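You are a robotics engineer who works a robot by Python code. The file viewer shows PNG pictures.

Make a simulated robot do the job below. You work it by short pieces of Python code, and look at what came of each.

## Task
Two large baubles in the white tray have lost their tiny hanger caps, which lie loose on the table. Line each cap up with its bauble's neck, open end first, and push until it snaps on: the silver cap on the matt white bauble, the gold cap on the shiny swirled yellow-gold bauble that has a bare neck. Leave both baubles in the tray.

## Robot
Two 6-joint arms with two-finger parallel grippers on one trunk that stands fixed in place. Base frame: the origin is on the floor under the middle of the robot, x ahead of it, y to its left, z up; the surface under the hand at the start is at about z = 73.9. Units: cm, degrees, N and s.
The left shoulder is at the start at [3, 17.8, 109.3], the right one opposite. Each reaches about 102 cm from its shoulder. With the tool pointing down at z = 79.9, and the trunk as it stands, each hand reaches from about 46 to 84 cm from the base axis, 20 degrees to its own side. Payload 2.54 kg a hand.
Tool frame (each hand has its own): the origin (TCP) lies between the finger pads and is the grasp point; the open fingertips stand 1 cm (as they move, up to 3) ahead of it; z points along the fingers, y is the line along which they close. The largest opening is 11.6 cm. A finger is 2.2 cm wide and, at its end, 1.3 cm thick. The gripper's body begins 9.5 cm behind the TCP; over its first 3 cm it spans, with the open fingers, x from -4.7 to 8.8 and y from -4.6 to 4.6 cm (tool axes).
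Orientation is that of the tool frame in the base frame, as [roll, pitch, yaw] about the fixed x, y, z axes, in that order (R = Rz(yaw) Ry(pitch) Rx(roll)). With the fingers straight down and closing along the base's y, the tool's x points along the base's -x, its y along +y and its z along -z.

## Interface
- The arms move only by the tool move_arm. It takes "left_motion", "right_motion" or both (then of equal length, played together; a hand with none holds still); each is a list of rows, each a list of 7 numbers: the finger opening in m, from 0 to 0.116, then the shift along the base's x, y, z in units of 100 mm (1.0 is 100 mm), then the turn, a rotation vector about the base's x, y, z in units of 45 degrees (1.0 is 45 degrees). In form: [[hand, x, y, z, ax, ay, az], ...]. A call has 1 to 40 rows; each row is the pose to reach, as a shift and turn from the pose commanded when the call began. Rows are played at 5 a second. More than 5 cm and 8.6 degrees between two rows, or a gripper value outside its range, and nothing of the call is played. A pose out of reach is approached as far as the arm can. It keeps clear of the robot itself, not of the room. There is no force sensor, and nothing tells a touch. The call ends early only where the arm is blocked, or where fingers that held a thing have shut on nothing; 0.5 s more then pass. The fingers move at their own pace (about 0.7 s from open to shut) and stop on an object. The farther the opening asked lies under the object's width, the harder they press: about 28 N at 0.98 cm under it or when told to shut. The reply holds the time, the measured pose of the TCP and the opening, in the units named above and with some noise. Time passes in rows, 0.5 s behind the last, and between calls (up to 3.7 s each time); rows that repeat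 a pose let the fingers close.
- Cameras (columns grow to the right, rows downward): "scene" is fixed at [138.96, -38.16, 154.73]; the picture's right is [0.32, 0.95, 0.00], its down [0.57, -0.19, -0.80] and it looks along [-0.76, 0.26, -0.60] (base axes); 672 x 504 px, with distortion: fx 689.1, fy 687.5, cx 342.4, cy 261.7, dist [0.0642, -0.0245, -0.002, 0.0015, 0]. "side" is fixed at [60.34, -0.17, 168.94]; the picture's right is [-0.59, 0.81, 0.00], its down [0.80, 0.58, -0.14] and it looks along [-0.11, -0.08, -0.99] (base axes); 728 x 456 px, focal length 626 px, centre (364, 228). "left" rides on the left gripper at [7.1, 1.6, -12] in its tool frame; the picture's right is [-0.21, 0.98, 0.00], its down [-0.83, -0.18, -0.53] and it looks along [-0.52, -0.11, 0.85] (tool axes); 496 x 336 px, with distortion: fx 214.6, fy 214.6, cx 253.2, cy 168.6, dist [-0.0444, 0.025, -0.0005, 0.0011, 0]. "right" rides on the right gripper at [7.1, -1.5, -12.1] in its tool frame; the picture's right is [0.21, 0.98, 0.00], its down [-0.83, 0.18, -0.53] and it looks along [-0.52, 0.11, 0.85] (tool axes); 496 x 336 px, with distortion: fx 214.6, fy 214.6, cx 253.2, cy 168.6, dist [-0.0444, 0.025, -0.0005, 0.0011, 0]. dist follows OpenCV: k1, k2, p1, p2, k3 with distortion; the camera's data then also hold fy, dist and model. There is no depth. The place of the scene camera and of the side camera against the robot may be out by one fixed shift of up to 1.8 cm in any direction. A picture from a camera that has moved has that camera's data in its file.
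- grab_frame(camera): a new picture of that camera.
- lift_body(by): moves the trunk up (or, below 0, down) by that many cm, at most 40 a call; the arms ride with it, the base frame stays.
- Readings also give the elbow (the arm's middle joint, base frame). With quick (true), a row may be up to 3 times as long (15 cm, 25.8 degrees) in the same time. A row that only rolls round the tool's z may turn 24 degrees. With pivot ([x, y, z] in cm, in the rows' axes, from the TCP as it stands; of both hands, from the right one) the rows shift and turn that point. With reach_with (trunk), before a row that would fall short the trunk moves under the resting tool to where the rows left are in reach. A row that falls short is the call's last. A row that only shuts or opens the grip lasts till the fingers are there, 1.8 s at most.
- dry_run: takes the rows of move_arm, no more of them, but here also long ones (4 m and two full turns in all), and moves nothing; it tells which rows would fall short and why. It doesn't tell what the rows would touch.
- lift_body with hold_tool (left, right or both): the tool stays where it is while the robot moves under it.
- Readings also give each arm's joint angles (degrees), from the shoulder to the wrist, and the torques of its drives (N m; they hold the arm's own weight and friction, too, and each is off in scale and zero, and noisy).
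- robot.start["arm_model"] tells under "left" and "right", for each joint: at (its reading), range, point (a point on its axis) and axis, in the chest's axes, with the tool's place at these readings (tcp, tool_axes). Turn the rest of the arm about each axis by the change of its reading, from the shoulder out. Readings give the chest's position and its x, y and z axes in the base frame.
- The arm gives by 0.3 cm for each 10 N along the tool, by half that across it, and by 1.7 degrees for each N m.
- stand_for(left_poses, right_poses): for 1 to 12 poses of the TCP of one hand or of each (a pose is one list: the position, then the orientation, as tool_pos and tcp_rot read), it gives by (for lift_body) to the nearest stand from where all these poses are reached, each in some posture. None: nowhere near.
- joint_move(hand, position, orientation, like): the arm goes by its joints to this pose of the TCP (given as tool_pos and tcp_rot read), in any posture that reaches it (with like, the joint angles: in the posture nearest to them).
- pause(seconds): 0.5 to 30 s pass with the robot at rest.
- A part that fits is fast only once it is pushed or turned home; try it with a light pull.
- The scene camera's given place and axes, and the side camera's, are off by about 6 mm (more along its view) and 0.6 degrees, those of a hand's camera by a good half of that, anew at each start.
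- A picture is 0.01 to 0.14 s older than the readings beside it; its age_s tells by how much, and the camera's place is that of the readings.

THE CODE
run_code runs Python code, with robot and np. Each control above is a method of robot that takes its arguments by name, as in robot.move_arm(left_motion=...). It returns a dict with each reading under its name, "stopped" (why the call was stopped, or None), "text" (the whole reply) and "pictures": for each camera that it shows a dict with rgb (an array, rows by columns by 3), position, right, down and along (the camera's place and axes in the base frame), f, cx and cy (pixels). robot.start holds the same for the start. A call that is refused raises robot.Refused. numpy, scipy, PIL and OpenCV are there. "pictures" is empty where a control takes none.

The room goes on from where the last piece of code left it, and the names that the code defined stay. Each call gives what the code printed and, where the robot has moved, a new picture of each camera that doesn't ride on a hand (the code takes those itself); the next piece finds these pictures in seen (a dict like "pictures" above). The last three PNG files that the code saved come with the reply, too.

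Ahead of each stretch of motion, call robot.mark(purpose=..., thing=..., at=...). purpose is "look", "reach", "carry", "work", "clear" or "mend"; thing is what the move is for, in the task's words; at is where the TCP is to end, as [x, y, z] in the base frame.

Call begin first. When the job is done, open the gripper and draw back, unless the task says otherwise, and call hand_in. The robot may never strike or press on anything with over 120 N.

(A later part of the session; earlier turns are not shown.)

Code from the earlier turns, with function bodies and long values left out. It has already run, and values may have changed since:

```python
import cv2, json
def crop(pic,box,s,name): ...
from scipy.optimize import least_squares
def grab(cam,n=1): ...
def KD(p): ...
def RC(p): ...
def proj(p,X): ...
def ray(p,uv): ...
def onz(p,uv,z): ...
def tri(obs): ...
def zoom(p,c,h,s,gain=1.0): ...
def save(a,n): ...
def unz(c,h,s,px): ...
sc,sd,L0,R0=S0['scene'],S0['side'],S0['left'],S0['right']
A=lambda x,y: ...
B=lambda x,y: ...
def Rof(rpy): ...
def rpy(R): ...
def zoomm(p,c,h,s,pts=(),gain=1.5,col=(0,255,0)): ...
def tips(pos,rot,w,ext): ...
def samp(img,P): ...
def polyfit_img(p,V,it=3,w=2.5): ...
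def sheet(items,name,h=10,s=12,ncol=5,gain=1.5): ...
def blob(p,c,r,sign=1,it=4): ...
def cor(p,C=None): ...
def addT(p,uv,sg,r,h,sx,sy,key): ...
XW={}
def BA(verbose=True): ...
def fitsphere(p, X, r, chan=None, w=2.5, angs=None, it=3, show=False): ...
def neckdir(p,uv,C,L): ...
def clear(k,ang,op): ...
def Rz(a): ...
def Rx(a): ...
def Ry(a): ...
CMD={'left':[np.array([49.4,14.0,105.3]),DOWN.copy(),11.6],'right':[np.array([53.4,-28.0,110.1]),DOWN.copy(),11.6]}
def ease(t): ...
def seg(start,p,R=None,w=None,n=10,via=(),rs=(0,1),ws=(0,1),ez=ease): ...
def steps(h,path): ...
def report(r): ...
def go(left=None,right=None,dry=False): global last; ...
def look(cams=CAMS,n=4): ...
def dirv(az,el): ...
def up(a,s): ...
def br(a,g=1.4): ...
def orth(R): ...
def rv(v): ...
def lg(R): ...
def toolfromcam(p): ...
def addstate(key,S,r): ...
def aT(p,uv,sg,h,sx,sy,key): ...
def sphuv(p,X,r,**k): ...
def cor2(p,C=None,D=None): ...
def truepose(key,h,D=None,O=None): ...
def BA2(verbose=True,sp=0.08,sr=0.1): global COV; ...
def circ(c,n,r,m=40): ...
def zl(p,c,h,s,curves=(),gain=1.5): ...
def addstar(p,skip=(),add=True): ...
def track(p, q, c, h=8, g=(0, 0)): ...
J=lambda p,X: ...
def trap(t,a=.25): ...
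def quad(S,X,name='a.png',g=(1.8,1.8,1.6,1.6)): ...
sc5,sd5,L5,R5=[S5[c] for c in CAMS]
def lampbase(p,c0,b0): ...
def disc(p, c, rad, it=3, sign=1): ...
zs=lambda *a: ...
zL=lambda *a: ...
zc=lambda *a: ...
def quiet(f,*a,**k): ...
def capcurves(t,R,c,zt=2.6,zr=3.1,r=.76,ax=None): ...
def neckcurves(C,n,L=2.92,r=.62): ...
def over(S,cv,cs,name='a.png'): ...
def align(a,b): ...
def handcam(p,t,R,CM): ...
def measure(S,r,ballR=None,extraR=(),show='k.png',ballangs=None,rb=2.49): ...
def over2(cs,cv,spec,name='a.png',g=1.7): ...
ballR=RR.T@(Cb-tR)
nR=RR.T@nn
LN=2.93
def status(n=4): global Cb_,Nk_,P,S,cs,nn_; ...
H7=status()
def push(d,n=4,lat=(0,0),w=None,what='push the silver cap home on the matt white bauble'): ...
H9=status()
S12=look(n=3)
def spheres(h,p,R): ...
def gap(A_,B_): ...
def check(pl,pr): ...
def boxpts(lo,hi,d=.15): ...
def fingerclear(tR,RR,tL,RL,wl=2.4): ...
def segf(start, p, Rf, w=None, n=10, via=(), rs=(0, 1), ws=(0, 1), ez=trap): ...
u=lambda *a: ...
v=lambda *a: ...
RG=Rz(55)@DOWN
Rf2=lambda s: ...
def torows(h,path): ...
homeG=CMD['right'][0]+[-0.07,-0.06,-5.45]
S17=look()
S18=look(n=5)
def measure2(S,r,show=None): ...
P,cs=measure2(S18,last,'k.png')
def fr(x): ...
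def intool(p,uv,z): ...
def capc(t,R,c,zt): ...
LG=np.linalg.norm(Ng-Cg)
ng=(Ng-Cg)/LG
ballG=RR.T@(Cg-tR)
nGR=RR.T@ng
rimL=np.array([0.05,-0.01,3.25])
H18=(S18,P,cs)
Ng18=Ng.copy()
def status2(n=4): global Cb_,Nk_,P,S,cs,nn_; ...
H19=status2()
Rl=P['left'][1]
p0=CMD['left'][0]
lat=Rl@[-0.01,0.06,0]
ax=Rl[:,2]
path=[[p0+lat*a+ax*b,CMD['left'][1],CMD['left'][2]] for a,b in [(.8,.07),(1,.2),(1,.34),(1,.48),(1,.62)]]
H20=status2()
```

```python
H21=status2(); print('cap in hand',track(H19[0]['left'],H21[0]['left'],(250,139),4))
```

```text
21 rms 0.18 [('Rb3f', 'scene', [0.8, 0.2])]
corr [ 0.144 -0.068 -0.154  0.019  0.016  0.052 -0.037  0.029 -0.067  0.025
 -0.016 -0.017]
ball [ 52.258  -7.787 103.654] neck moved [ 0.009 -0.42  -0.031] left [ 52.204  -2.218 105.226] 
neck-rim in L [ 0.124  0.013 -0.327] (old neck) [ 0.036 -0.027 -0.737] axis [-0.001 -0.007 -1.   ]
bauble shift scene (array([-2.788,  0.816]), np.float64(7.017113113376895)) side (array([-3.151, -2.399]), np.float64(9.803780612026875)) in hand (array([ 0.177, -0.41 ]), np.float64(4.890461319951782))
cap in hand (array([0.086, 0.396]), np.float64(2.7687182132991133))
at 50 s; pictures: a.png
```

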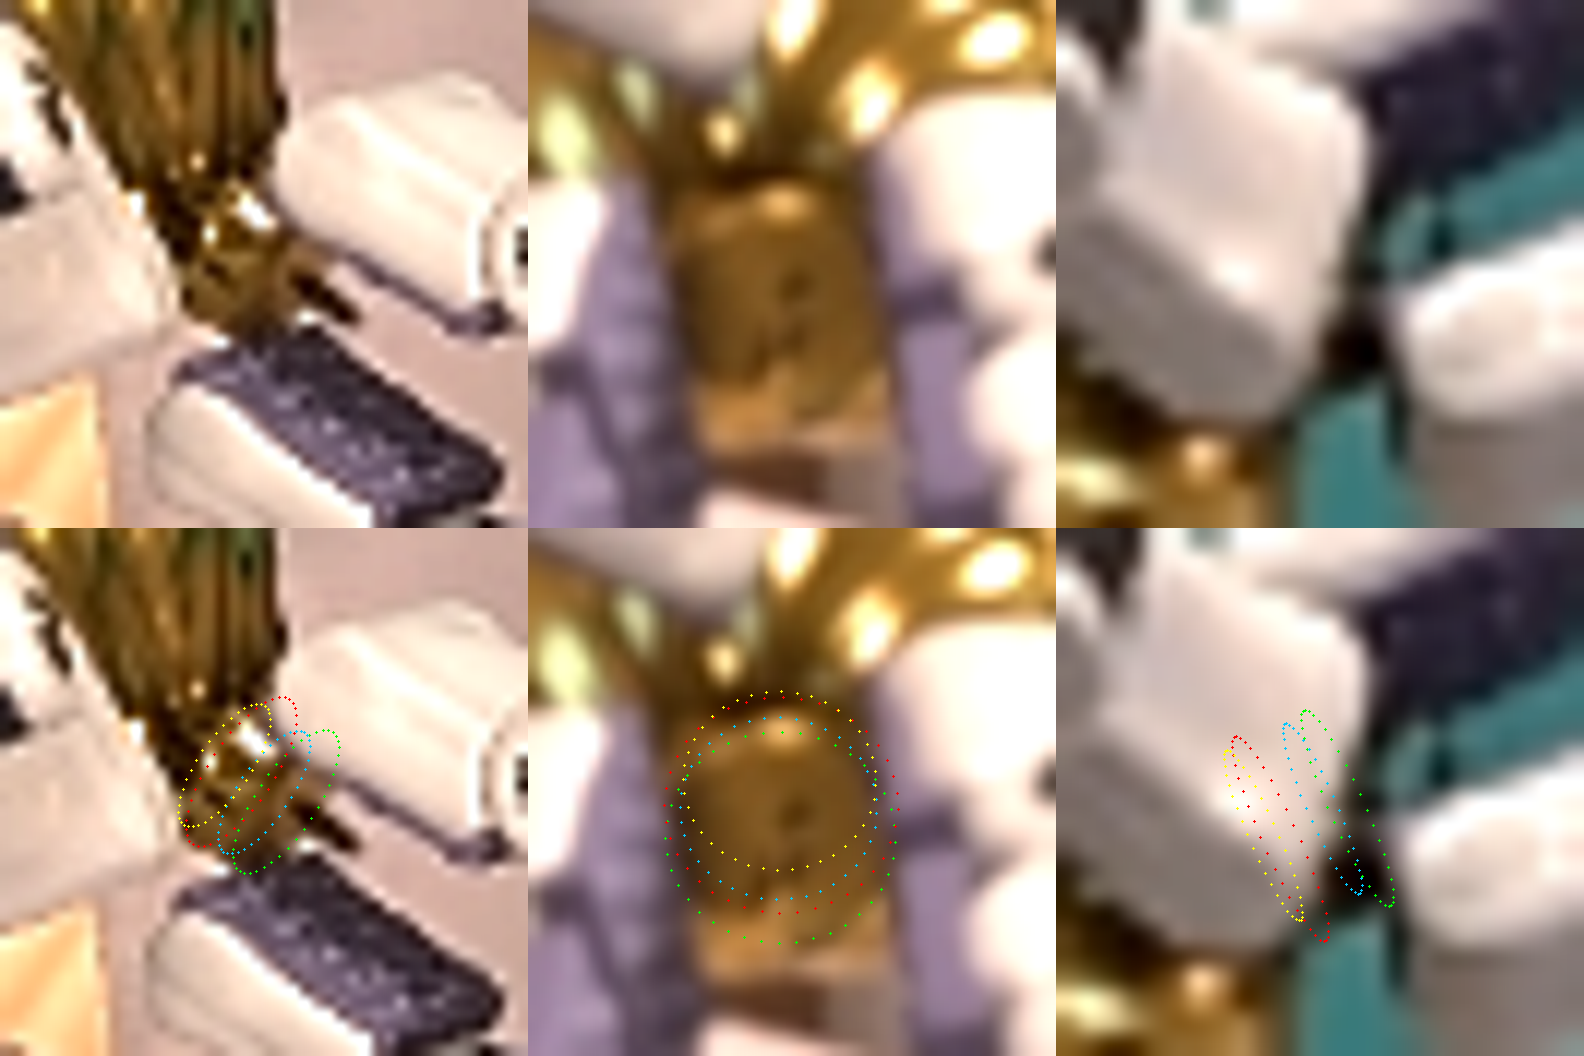

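```python
def rect(p,o,ax,x0=-1.6,x1=1.6,hw=1.3,s=200,g=1.8):
    d=o-p['position']; d/=np.linalg.norm(d); e=np.cross(ax,d); e/=np.linalg.norm(e)
    A_,B_=np.meshgrid(np.arange(x0,x1,1/s),np.arange(-hw,hw,1/s)); X=o+A_[...,None]*ax+B_[...,None]*e
    U=proj(p,X.reshape(-1,3)).reshape(*A_.shape,2); im=np.clip(samp(p['rgbf'],U)*g,0,255).astype(np.uint8).copy()
    for a in np.arange(-1.5,1.6,.5): cv2.line(im,(int((a-x0)*s),0),(int((a-x0)*s),25),(0,255,0),1); cv2.circle(im,(int((a-x0)*s),int(hw*s)),2,(0,255,0),-1)
    return im
def nk(H,b,n,L): t,R=H[1]['right']; return t+R@(b+L*n),R@n
row1=[rect(cor2(sd5),XW['5neck'],(XW['5neck']-XW['5ball'])/2.93,s=150)]+[rect(H[2]['side'],*nk(H,ballR,nR,LN),s=150) for H in (H7,H9)]
row2=[rect(H[2]['side'],*nk(H,ballG,nGR,LG),s=150) for H in (H18,H20,H21)]
save(np.vstack([np.hstack(row1),np.hstack(row2)]),'a.png')
print(fingerclear(*P['right'],*P['left'],1.5))
```

```text
0.5679695293435074
at 50 s; pictures: a.png
```

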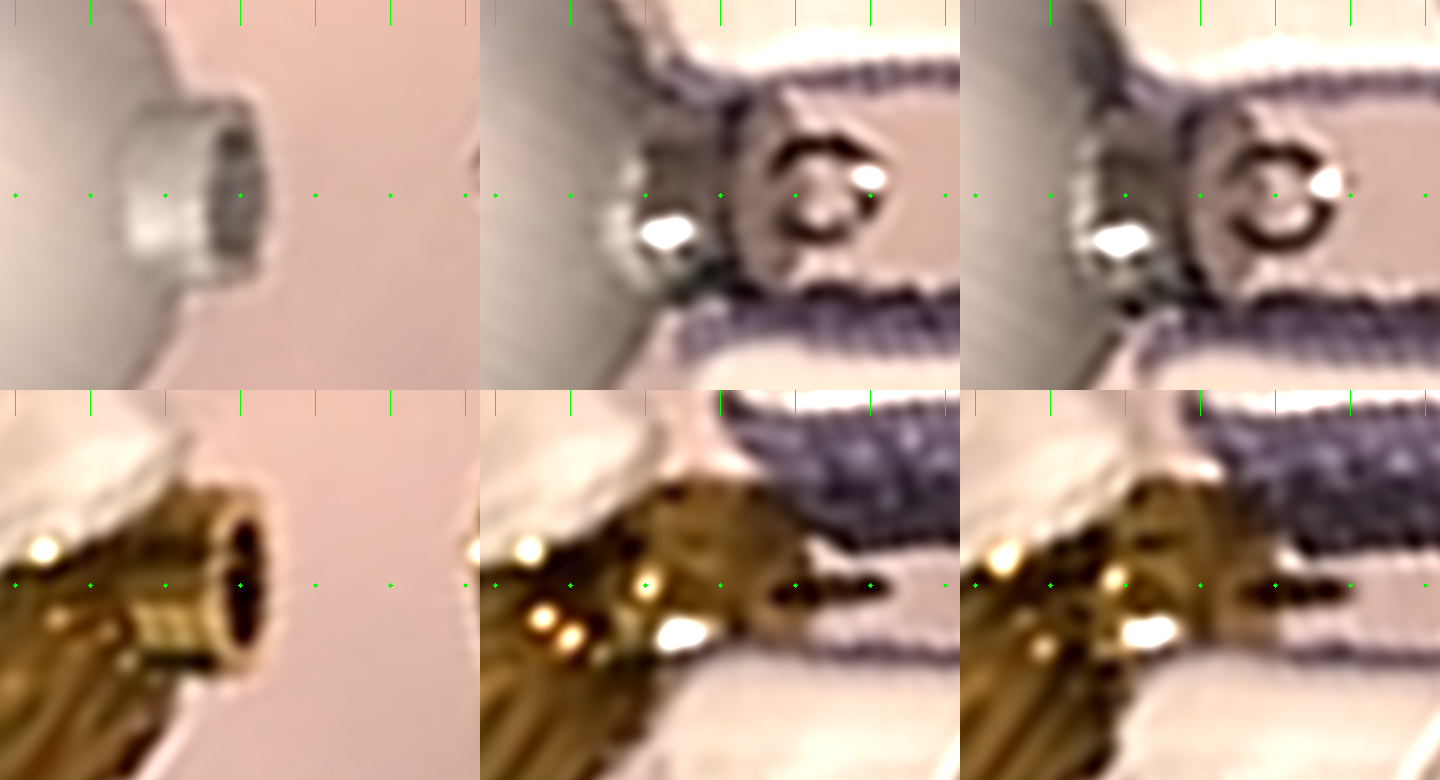

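```python
def outline(H):
    t,R=H[1]['right']; C=t+R@ballG; out=[]
    for c,angs,ch in [('right',np.r_[45:165:3,215:340:3],[.2,.6,-1]),('scene',np.r_[15:120:4,180:255:4],[1,-.3,-.7]),('side',np.r_[295:365:3],[-.1,-.1,-1])]:
        p=H[2][c]; d,al,E,m=fitsphere(p,C,2.40,chan=ch,angs=angs,w=3,it=1); D=ray(p,E); v=p['position']+D*((C-p['position'])@D.T)[:,None]-C; rr=np.linalg.norm(v,axis=1); out.append((rr,(v/rr[:,None])@R))
    return out
o0=outline(H19)
for H in (H18,H20,H21):
    o1=outline(H)
    for sel in ([0],[0,1,2]):
        dr=np.concatenate([o1[i][0]-o0[i][0] for i in sel]); N=np.vstack([o0[i][1] for i in sel]); s=least_squares(lambda x:N@x-dr,np.zeros(3),loss='cauchy',f_scale=.015); print(sel,s.x,'along n',s.x@nGR,np.median(np.abs(s.fun)))
for H in (H19,H20,H21):
    t,R=H[1]['right']; tl_,Rl_=H[1]['left']; print(Rl_.T@(t+R@ballG-tl_)-rimL)
save(np.vstack([np.hstack([zoom(H[0]['right'],(255,150),42,5,1.6) for H in (H19,H20,H21)]),np.hstack([zoom(H[0]['left'],(250,135),21,10,2) for H in (H19,H20,H21)])]),'a.png')
```

```text
[0] [-0.002 -0.001  0.001] along n 0.002338212774993269 0.00757887098882524
[0, 1, 2] [ 0.001 -0.005 -0.006] along n -0.0003259919654697435 0.011332463225363057
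[0] [-0.004  0.003  0.011] along n 0.006598201007352144 0.008279499241885636
[0, 1, 2] [ 0.006  0.    -0.006] along n -0.006837180060383818 0.010417108810800544
[0] [-0.002  0.007  0.004] along n -0.001055915199170545 0.008612564324982223
[0, 1, 2] [-0.004  0.017  0.009] along n -0.003292059148802985 0.01165599449052132
[0.021 0.061 3.075]
[0.126 0.02  2.659]
[0.128 0.032 2.534]
at 50 s; pictures: a.png
```

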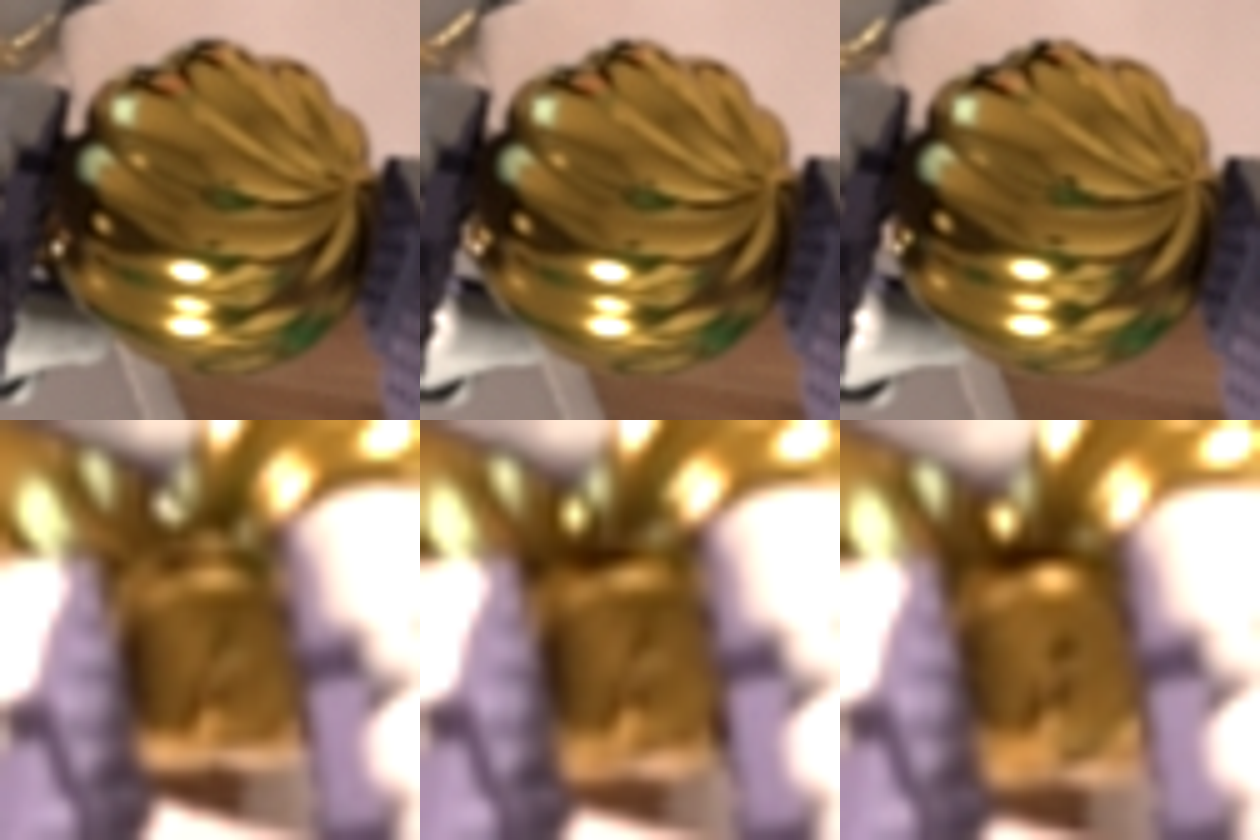

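```python
r=push(-1.28,6,what='light pull on the gold cap to check that it holds')
```

```text
stopped None t 51.7 chest [0.34, 0.05, 109.16]
left pos [52.04, -1.55, 105.42] err [-0.043  0.105  0.07 ] roterr [-0.13 -0.18  0.25] w 1.47 
    j [4.6, 32.8, 0.0, 142.5, 72.4, 94.7, 118.4] tq [2.27, -19.14, 1.08, -7.89, 1.95, 0.93, 0.19]
right pos [51.57, -8.66, 105.02] err [-0.244  0.183  0.236] roterr [0.29 0.11 0.17] w 4.94 
    j [12.5, 15.3, 0.0, 135.5, 52.6, 83.1, -156.0] tq [2.39, -10.48, 0.87, -11.99, 0.21, -0.59, 0.15]
at 52 s; pictures: scene, side
```

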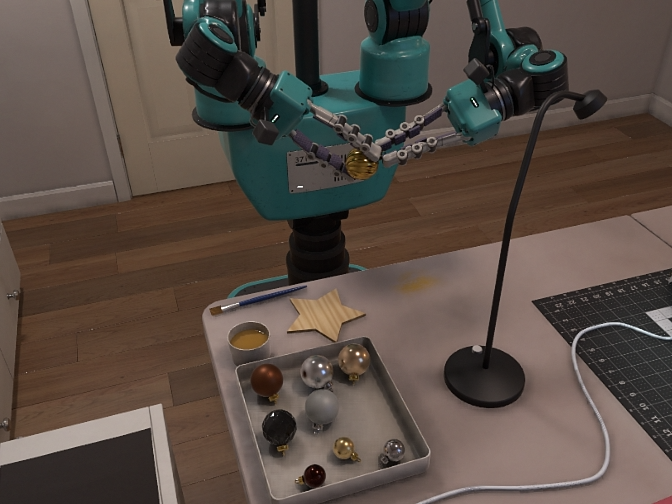

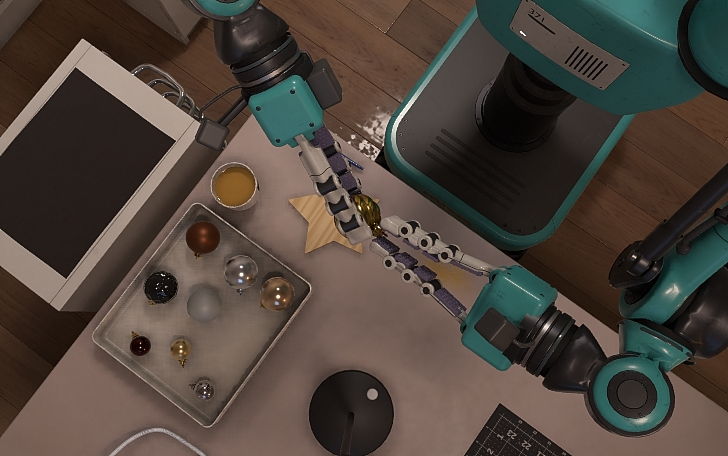

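```python
H22=status2(); print('cap in hand',track(H21[0]['left'],H22[0]['left'],(250,139),4))
save(np.hstack([rect(H[2]['side'],*nk(H,ballG,nGR,LG),s=150) for H in (H20,H21,H22)]),'b.png')
```

```text
23 rms 0.39 [('Ra1', 'left', [-1.6, 1.7]), ('Ra1', 'side', [-0.4, 0.6])]
corr [ 0.103 -0.14  -0.024  0.03   0.02  -0.003  0.071 -0.051 -0.06   0.047
 -0.012  0.033]
ball [ 52.214  -7.236 103.772] neck moved [-0.058  0.119  0.125] left [ 52.143  -1.69  105.396] 
neck-rim in L [ 0.115  0.01  -0.334] (old neck) [ 0.072 -0.082 -0.182] axis [ 0.004  0.007 -1.   ]
bauble shift scene (array([ 0.742, -0.696]), np.float64(7.965264433483993)) side (array([1.096, 0.058]), np.float64(9.708037921834931)) in hand (array([-0.035, -0.525]), np.float64(5.2360392622201495))
cap in hand (array([0.003, 0.124]), np.float64(3.9516462506335195))
at 52 s; pictures: a.png, b.png
```

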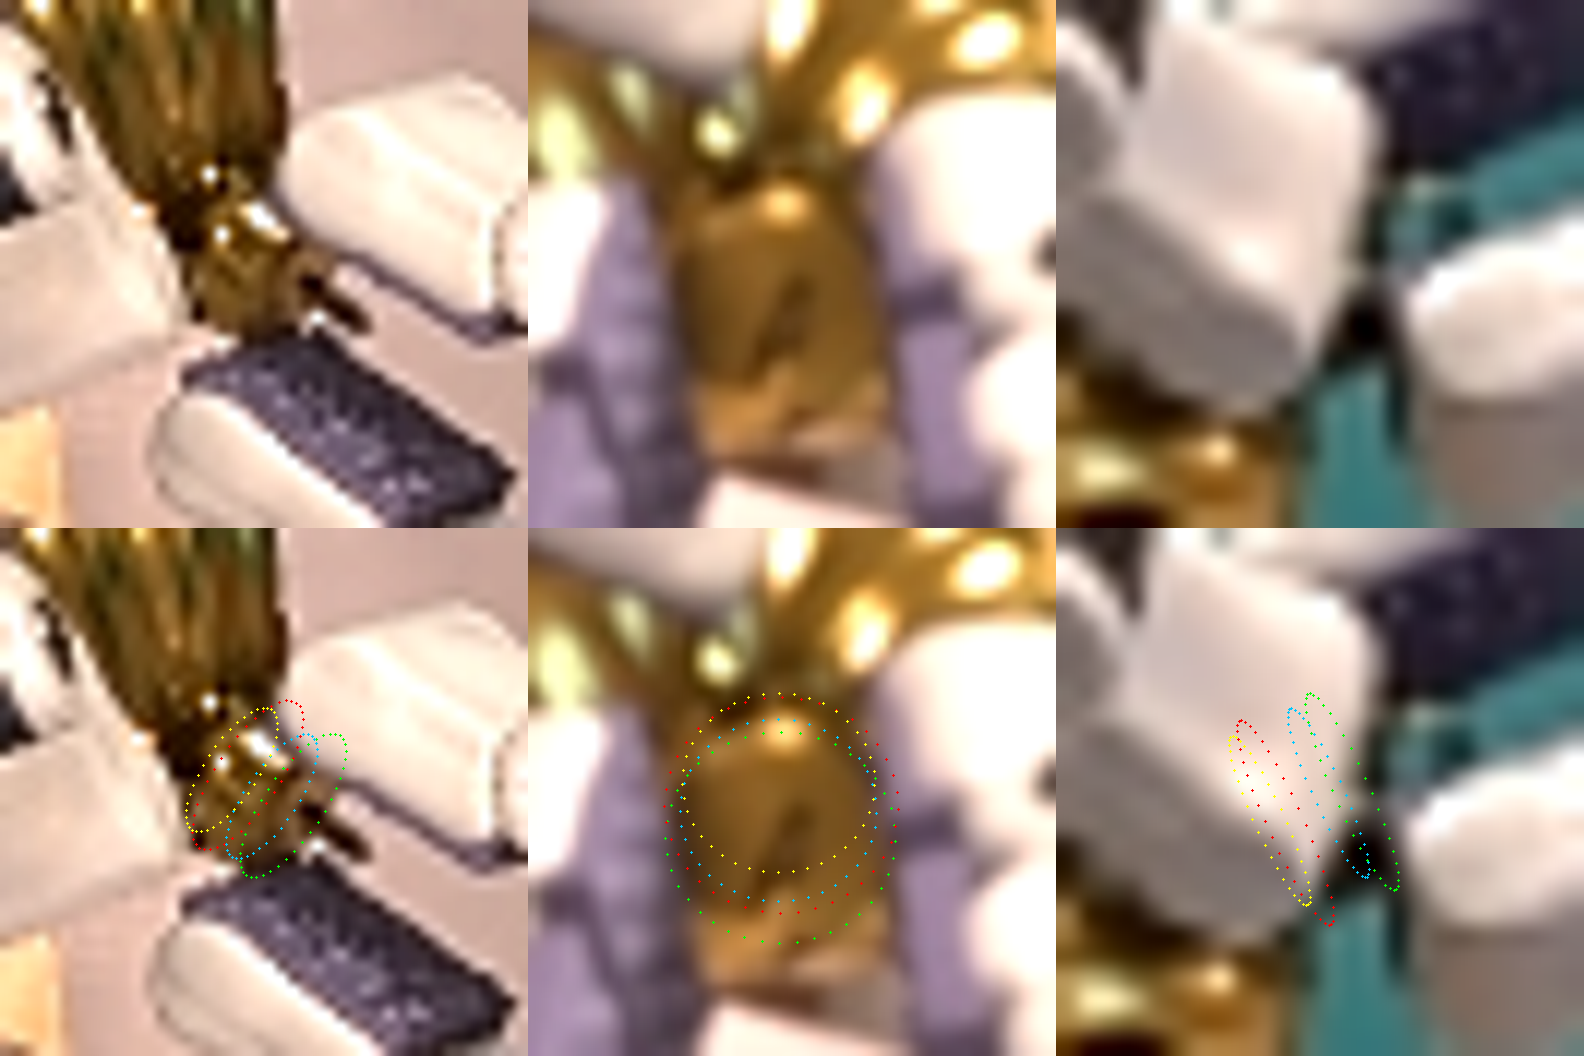

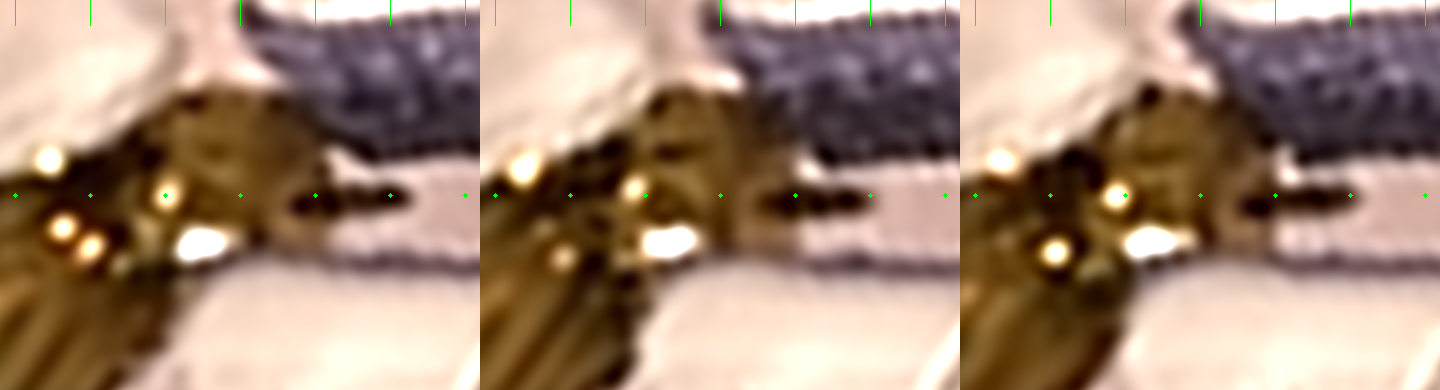

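```python
p0,Rl,_=CMD['left']; ax=Rl[:,2]; p1=p0+Rl@[-0.06,0,0.15]
path=[[p1,Rl,2.3],[p1,Rl,2.5]]+seg([p1,Rl,2.5],p0-ax*5+[-.5,0,0],w=6.0,n=6,ws=(.5,1))
check(path,None)
robot.mark(purpose='clear',thing='gold cap on the swirled yellow-gold bauble',at=[round(float(v),1) for v in path[-1][0]])
r=go(path)
S23=look(n=4); quad(S23,Nk_)
save(np.hstack([rect(cor(S12['side']),XW['5neck'],(XW['5neck']-XW['5ball'])/2.93,x0=-3,s=110,hw=2.5),rect(cor(S18['side']),Ng18,ng,x0=-3,s=110,hw=2.5),rect(cor(S23['side']),Ng18,ng,x0=-3,s=110,hw=2.5)]),'b.png')
print(track(S18['side'],S23['side'],(355,230),7),track(S18['scene'],S23['scene'],(365,147),9))
```

```text
lamp-left [3.6 3.6 3.6 3.8 4.1 4.6 4.9 5.1]
lamp-right 20.5
arms [-1.4 -1.4 -1.  -0.   1.2  2.4  3.4  3.8]
stopped None t 54.0 chest [0.33, 0.06, 109.16]
left pos [51.45, 3.29, 107.03] err [-0.177  0.181  0.164] roterr [-0.04  0.11 -0.13] w 5.95 
    j [10.4, 30.8, 0.0, 139.7, 72.0, 100.5, 116.7] tq [1.35, -17.98, 1.23, -8.0, 1.41, 0.37, 0.3]
right pos [51.7, -8.78, 104.99] err [-0.114  0.063  0.206] roterr [0.02 0.04 0.12] w 4.94 
    j [12.5, 15.3, 0.0, 135.5, 52.3, 82.9, -155.9] tq [-0.19, -11.92, 0.76, -12.58, 1.08, -0.12, 0.16]
[array([244., 112.]), array([379., 231.]), array([379., 155.]), array([229., 153.])]
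(array([0.446, 0.139]), np.float64(4.460561816528392)) (array([ 0.268, -0.077]), np.float64(4.6500685031802))
at 54 s; pictures: scene, side, a.png, b.png
```

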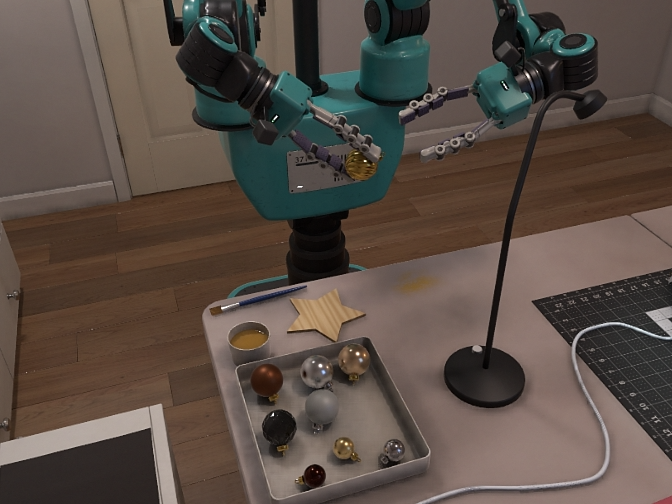

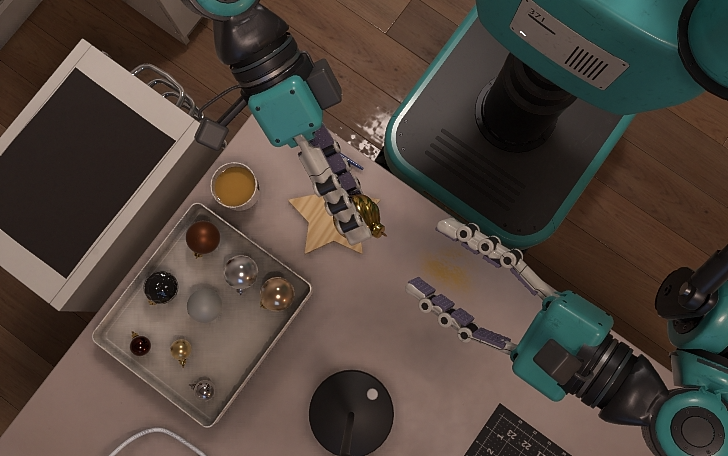

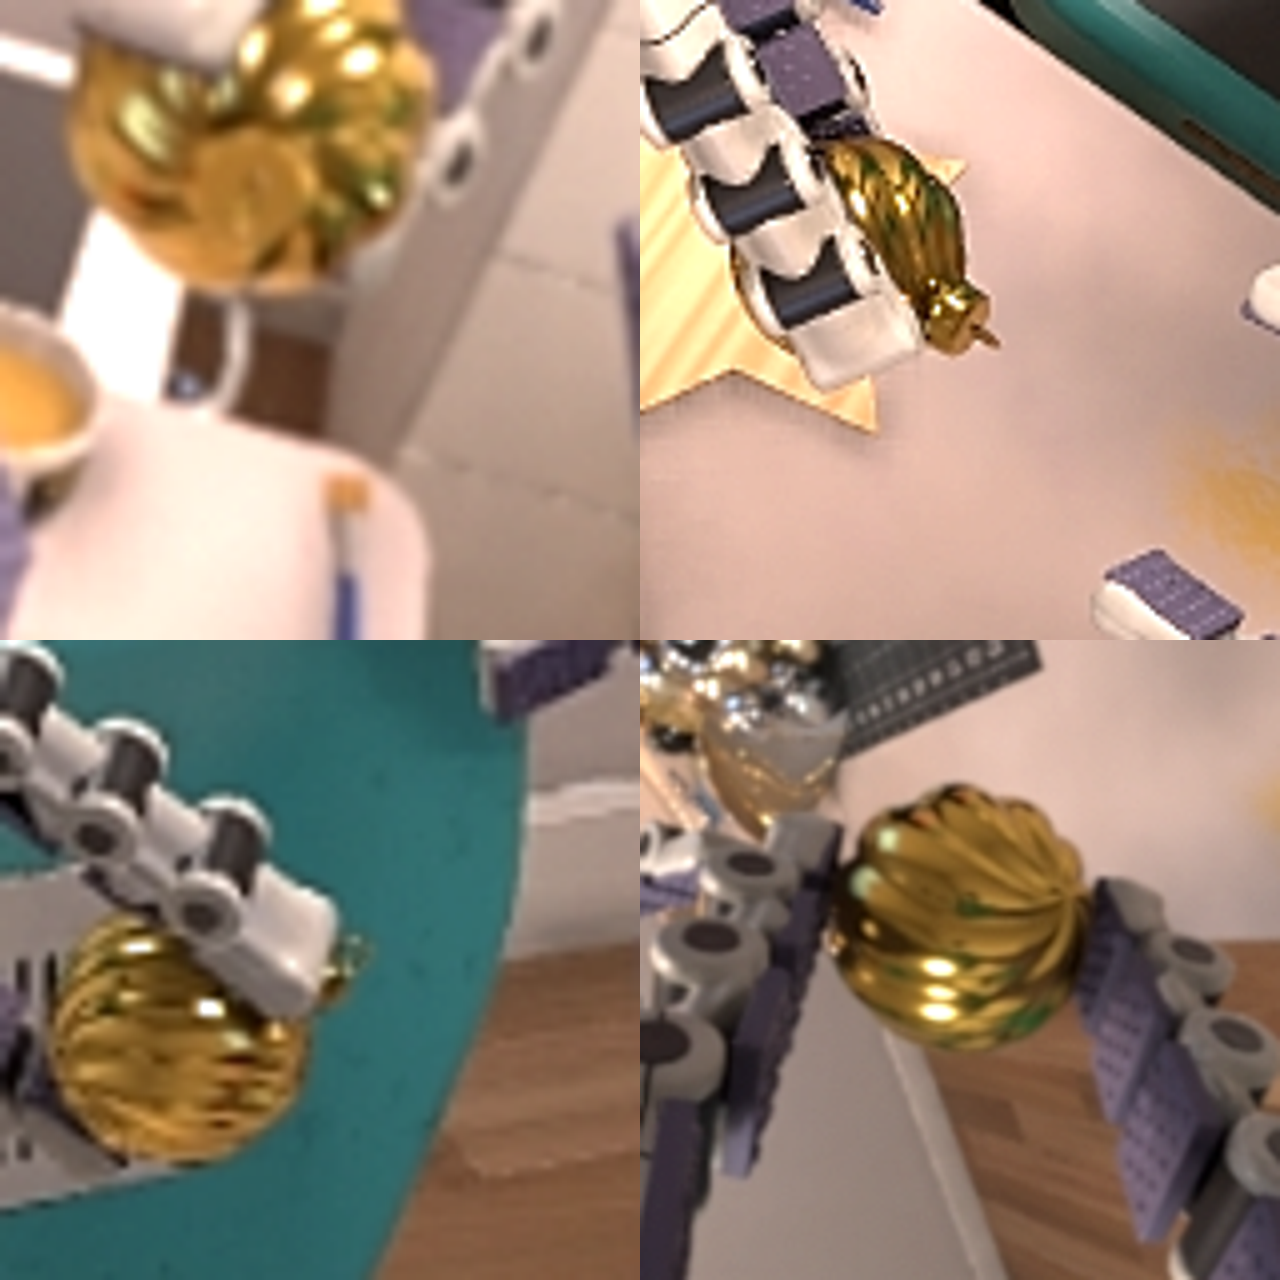

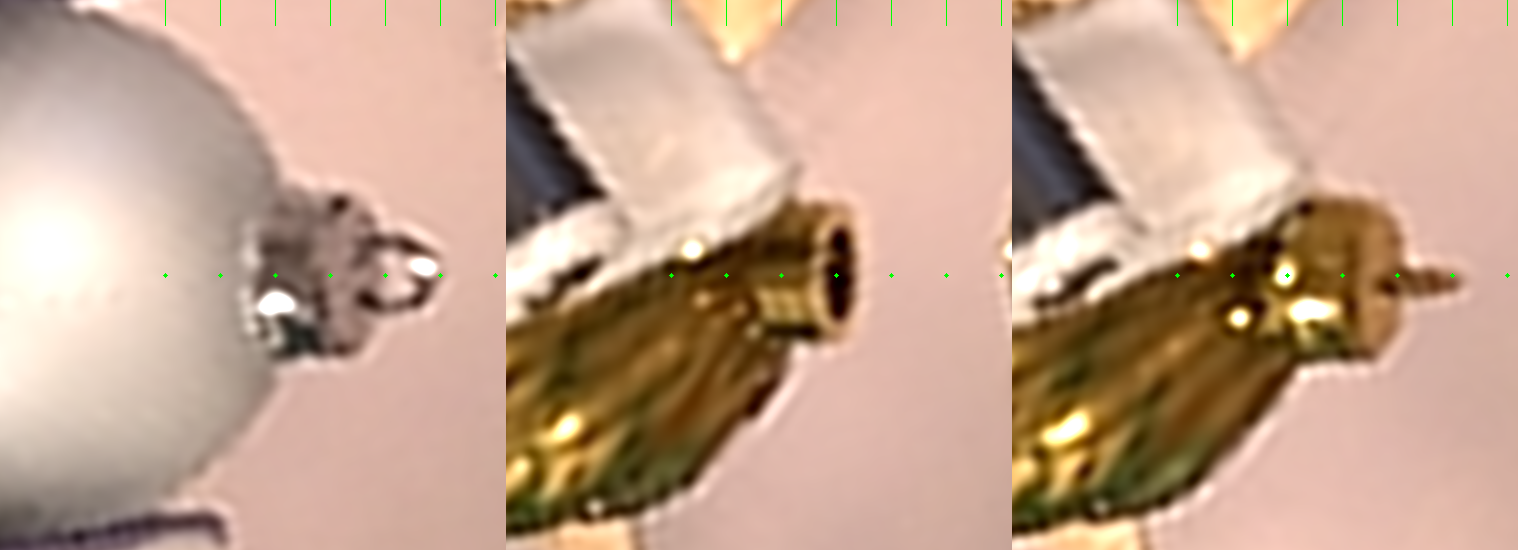

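```python
hr=np.r_[homeG[:2]+[0.05,-0.05],78.47]
pr=segf(CMD['right'],hr,lambda s:Rf2(1-s),None,25,via=[CMD['right'][0]+[5,-7,0],hr+[0,0,22],hr+[0,0,9]],rs=(0,.76))
pl=seg(CMD['left'],CMD['left'][0]+[-3,4,3],None,11.6,12); pl+=[pl[-1]]*13
check(pl,pr); d=go(pl,pr,dry=True); assert 'every row' in d['text']
for b in pr[-9:]: print(b[0],lg(b[1]@RG.T))
assert all(np.linalg.norm(b[0][:2]-hr[:2])<.15 and np.linalg.norm(lg(b[1]@RG.T))<1.5 for b in pr if b[0][2]<83.5)
robot.mark(purpose='carry',thing='swirled yellow-gold bauble back into the white tray',at=[round(float(v),1) for v in hr])
r=go(pl,pr)
S24=look(['scene','right'],3)
print(track(S17['scene'],S24['scene'],(365,405),9),J(cor(sc),XW['gold']))
save(np.hstack([zoom(S24['right'],(255,160),70,4,1.5),zoom(S24['scene'],(370,400),40,7,1.6),zoom(S17['scene'],(370,400),40,7,1.6)]),'a.png')
```

```text
lamp-left [5.2 5.4 5.5 5.6 5.7 5.8 6.  6.2 6.4 6.6 6.7 6.7 6.7 6.7 6.7 6.7 6.7 6.7
 6.7 6.7 6.7 6.7 6.7 6.7 6.7]
lamp-right 11.3
arms [ 4.   4.6  5.7  7.1  8.8 10.8 13.  14.7 15.5 16.5 17.6 18.9 19.1 18.1
 17.1 16.4 15.9 15.1 14.5 14.3 14.  13.7 13.5 13.4 13.4]
[(np.float64(0.72212019994033), np.float64(0.0)), (np.float64(2.1987332687425605), np.float64(7.262997997121709))]
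every row is in reach
[ 72.425 -13.537  88.638] [ 1.436 -0.598  2.257]
[ 72.883 -13.492  86.518] [ 0.361 -0.143  0.563]
[ 73.171 -13.46   84.391] [0. 0. 0.]
[ 73.312 -13.442  82.524] [0. 0. 0.]
[ 73.366 -13.435  81.024] [0. 0. 0.]
[ 73.383 -13.433  79.885] [0. 0. 0.]
[ 73.386 -13.433  79.091] [0. 0. 0.]
[ 73.386 -13.433  78.624] [0. 0. 0.]
[ 73.386 -13.433  78.47 ] [0. 0. 0.]
stopped None t 59.2 chest [0.37, 0.17, 109.11]
left pos [48.44, 7.18, 110.03] err [-0.187  0.071  0.164] roterr [-0.04 -0.    0.15] w 11.6 
    j [15.8, 24.4, 0.0, 136.5, 71.6, 105.3, 115.0] tq [1.07, -15.63, 1.14, -8.01, 1.33, 0.38, 0.26]
right pos [73.17, -13.51, 78.79] err [-0.216 -0.077  0.32 ] roterr [0.14 0.02 0.  ] w 4.94 
    j [-3.5, 68.7, 0.0, 124.3, 0.1, 89.8, -51.6] tq [0.54, -23.56, 0.74, -13.62, -0.11, 0.03, 0.13]
(array([-0.875,  0.07 ]), np.float64(7.097842683996197)) [[ 2.365  6.406  0.108]
 [ 4.906 -1.656 -4.651]]
at 59 s; pictures: scene, side, a.png
```

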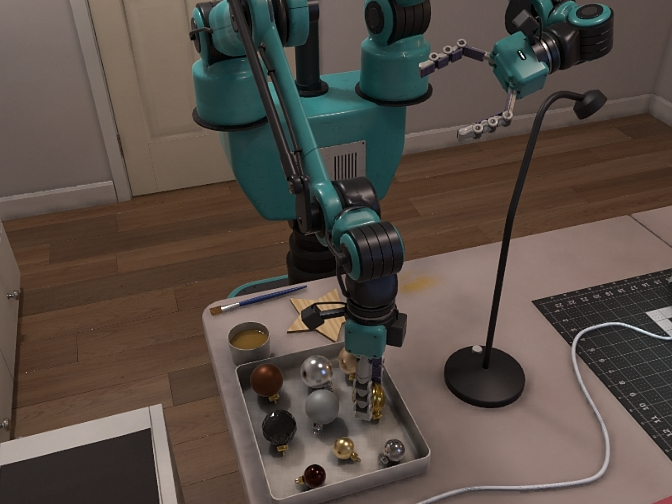

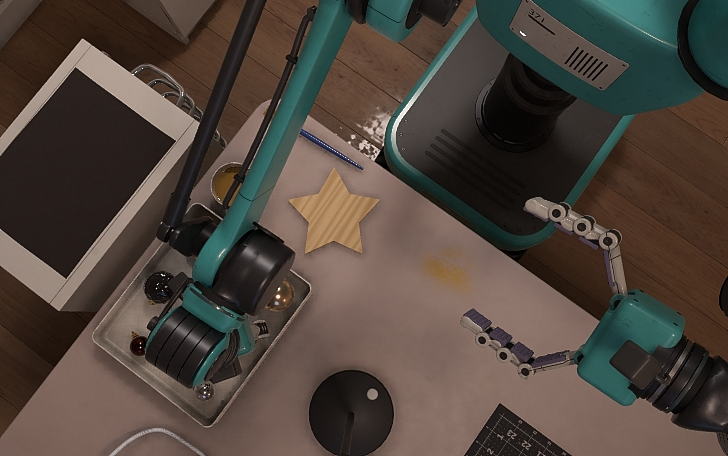

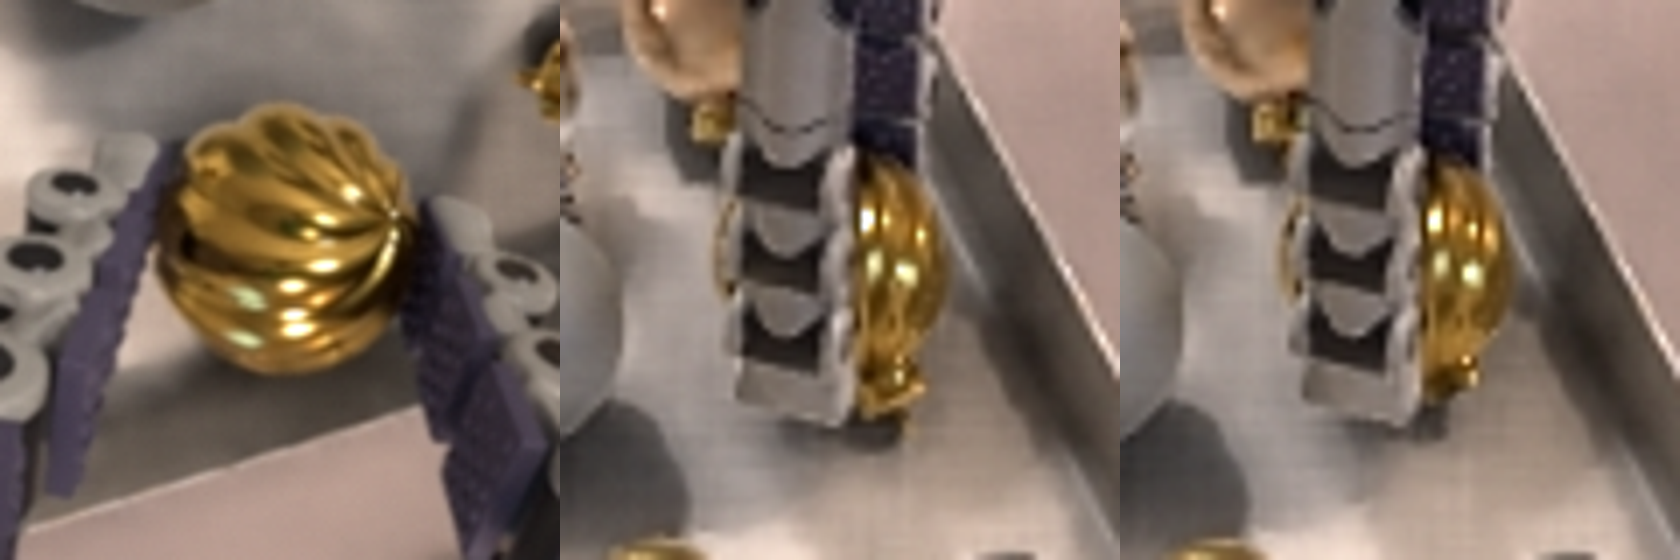

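```python
p0=CMD['right'][0]; p1=p0-[0,0,.05]; end=np.array([56.,-29.,102.])
pr=[[p1,RG,5.0],[p1,RG,5.7],[p1+[0,0,.05],RG,5.7]]; tail=seg(pr[-1],end,None,11.6,15,via=[p1+[0,0,10],p1+[0,0,20]],ws=(.45,.85),ez=trap); pr+=tail
for b in tail[:8]: print(b[0],b[2])
assert all(np.linalg.norm(b[0][:2]-p0[:2])<.15 and b[2]<5.8 for b in pr if b[0][2]<83)
check(None,pr)
robot.mark(purpose='clear',thing='swirled yellow-gold bauble in the white tray',at=end.tolist())
r=go(None,pr)
```

```text
[ 73.386 -13.433  78.824] 5.7
[ 73.384 -13.434  79.885] 5.7
[ 73.365 -13.451  81.648] 5.7
[ 73.269 -13.537  84.07 ] 5.7
[ 73.014 -13.766  86.635] 5.7
[ 72.529 -14.2    89.116] 5.7
[ 71.742 -14.904  91.488] 5.945833333333334
[ 70.58  -15.945  93.722] 6.929166666666667
lamp-left [6.7 6.7 6.7 6.7 6.7 6.7 6.7 6.7 6.7 6.7 6.7 6.7 6.7 6.7 6.7 6.7 6.7 6.7]
lamp-right 11.4
arms [13.4 13.4 13.4 13.5 13.7 14.2 14.6 15.2 16.2 16.8 17.7 18.8 20.2 22.1
 23.5 24.9 25.7 26. ]
stopped None t 63.8 chest [0.4, -0.0, 109.14]
left pos [48.45, 7.13, 110.02] err [-0.177  0.021  0.154] roterr [-0.04 -0.    0.05] w 11.6 
    j [15.7, 24.5, 0.0, 136.5, 71.6, 105.3, 115.1] tq [1.04, -16.64, 1.15, -7.92, 1.26, 0.31, 0.2]
right pos [55.81, -29.2, 102.56] err [-0.19 -0.2   0.56] roterr [-0.03 -0.22 -0.1 ] w 11.6 
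    j [12.1, 23.9, 0.0, 116.1, 0.0, 89.6, -67.1] tq [-0.1, -15.95, 0.81, -15.21, -0.23, 0.09, 0.24]
at 64 s; pictures: scene, side
```

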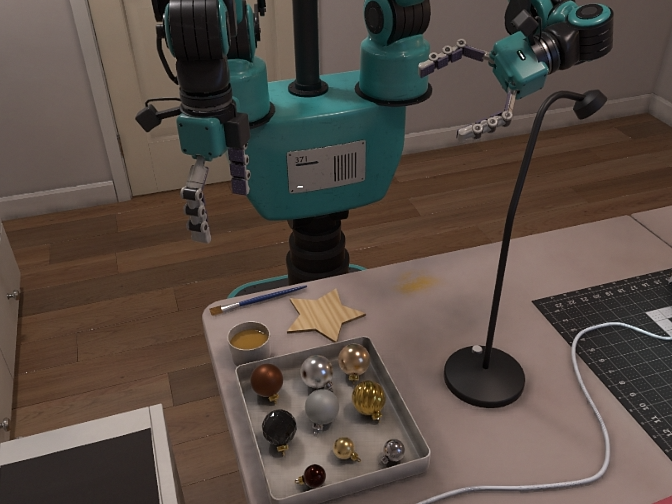

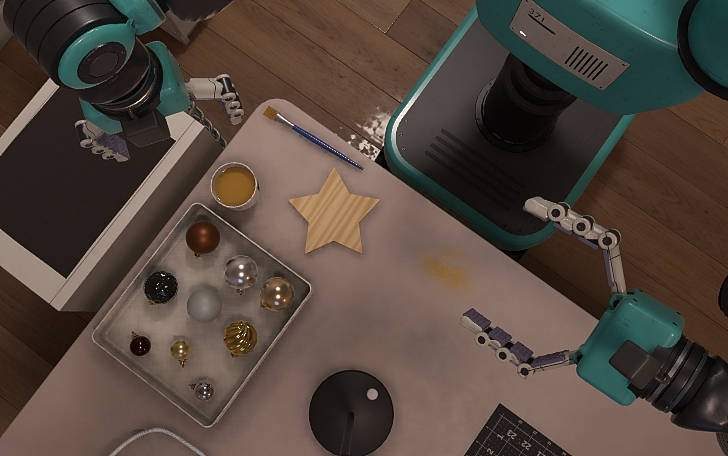

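```python
SF=look(['scene','side'],6)
save(np.hstack([up(br(sc['rgb'][325:504,225:440],1.5),4),up(br(SF['scene']['rgb'][325:504,225:440],1.5),4)]),'a.png')
save(np.hstack([up(br(sd['rgb'][150:440,85:400],1.5),2.6),up(br(SF['side']['rgb'][150:440,85:400],1.5),2.6)]),'b.png')
save(zoom(SF['scene'],(347,412),48,10,1.8),'c.png')
print(lampbase(SF['side'],(351,413),(372,394)))
```

```text
(array([72.524,  5.908,  6.125]), array([68.475,  6.71 , 76.26 ]), np.float64(168.79418021046624))
at 64 s; pictures: a.png, b.png, c.png
```

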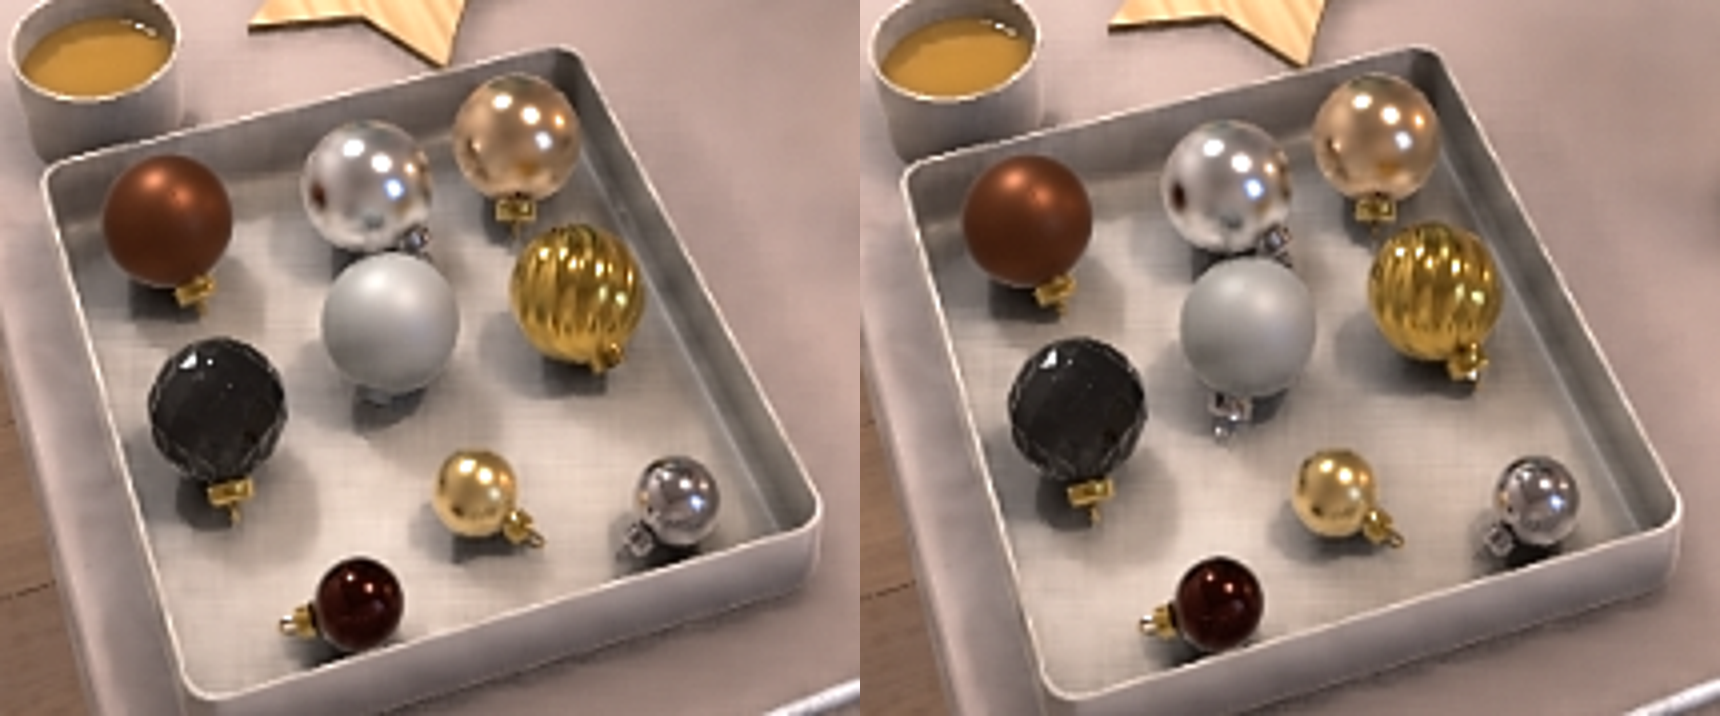

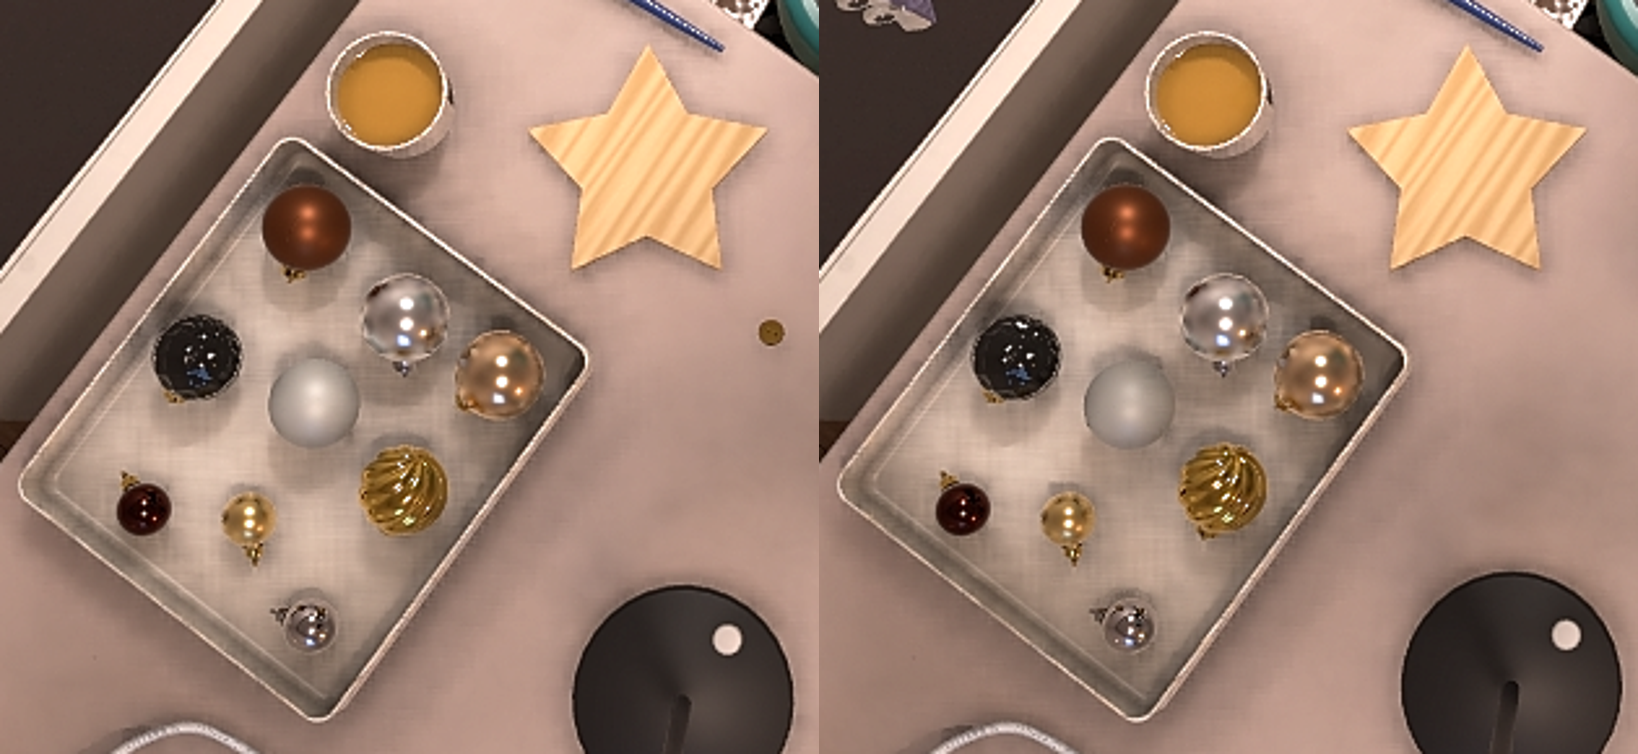

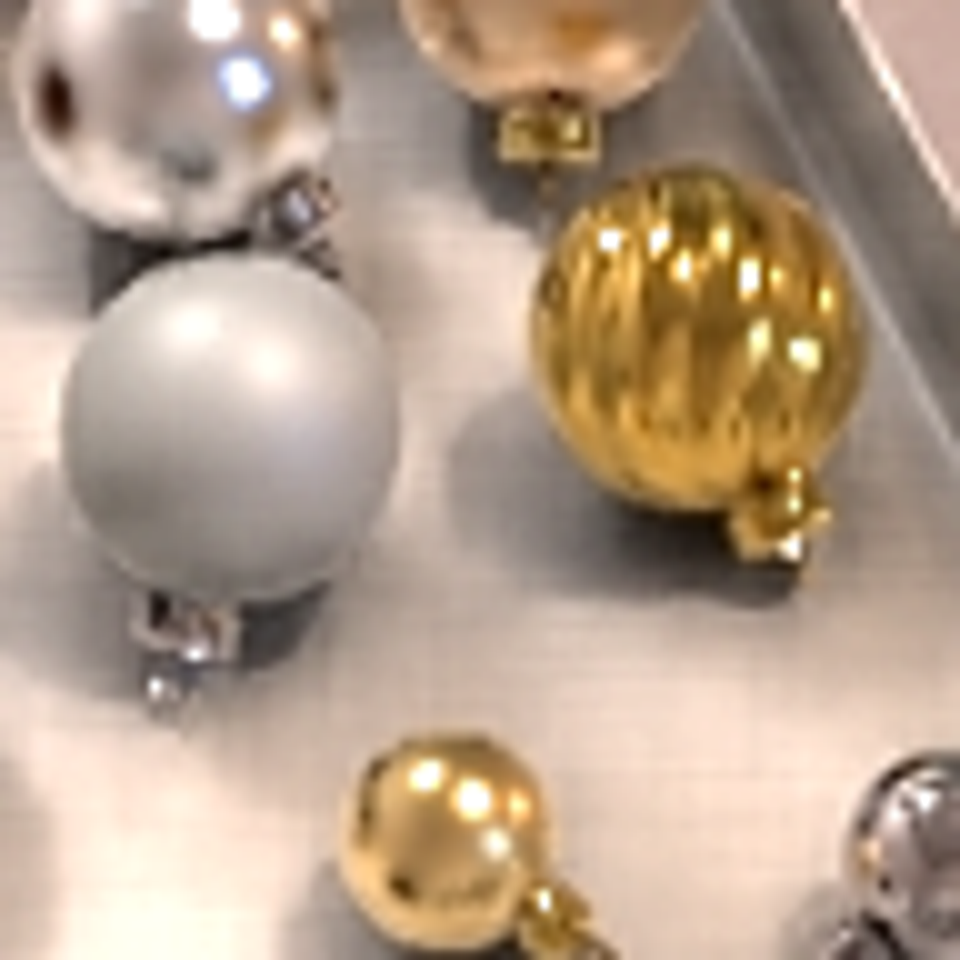

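Request:
hand_in()

```text
Handed in.
```

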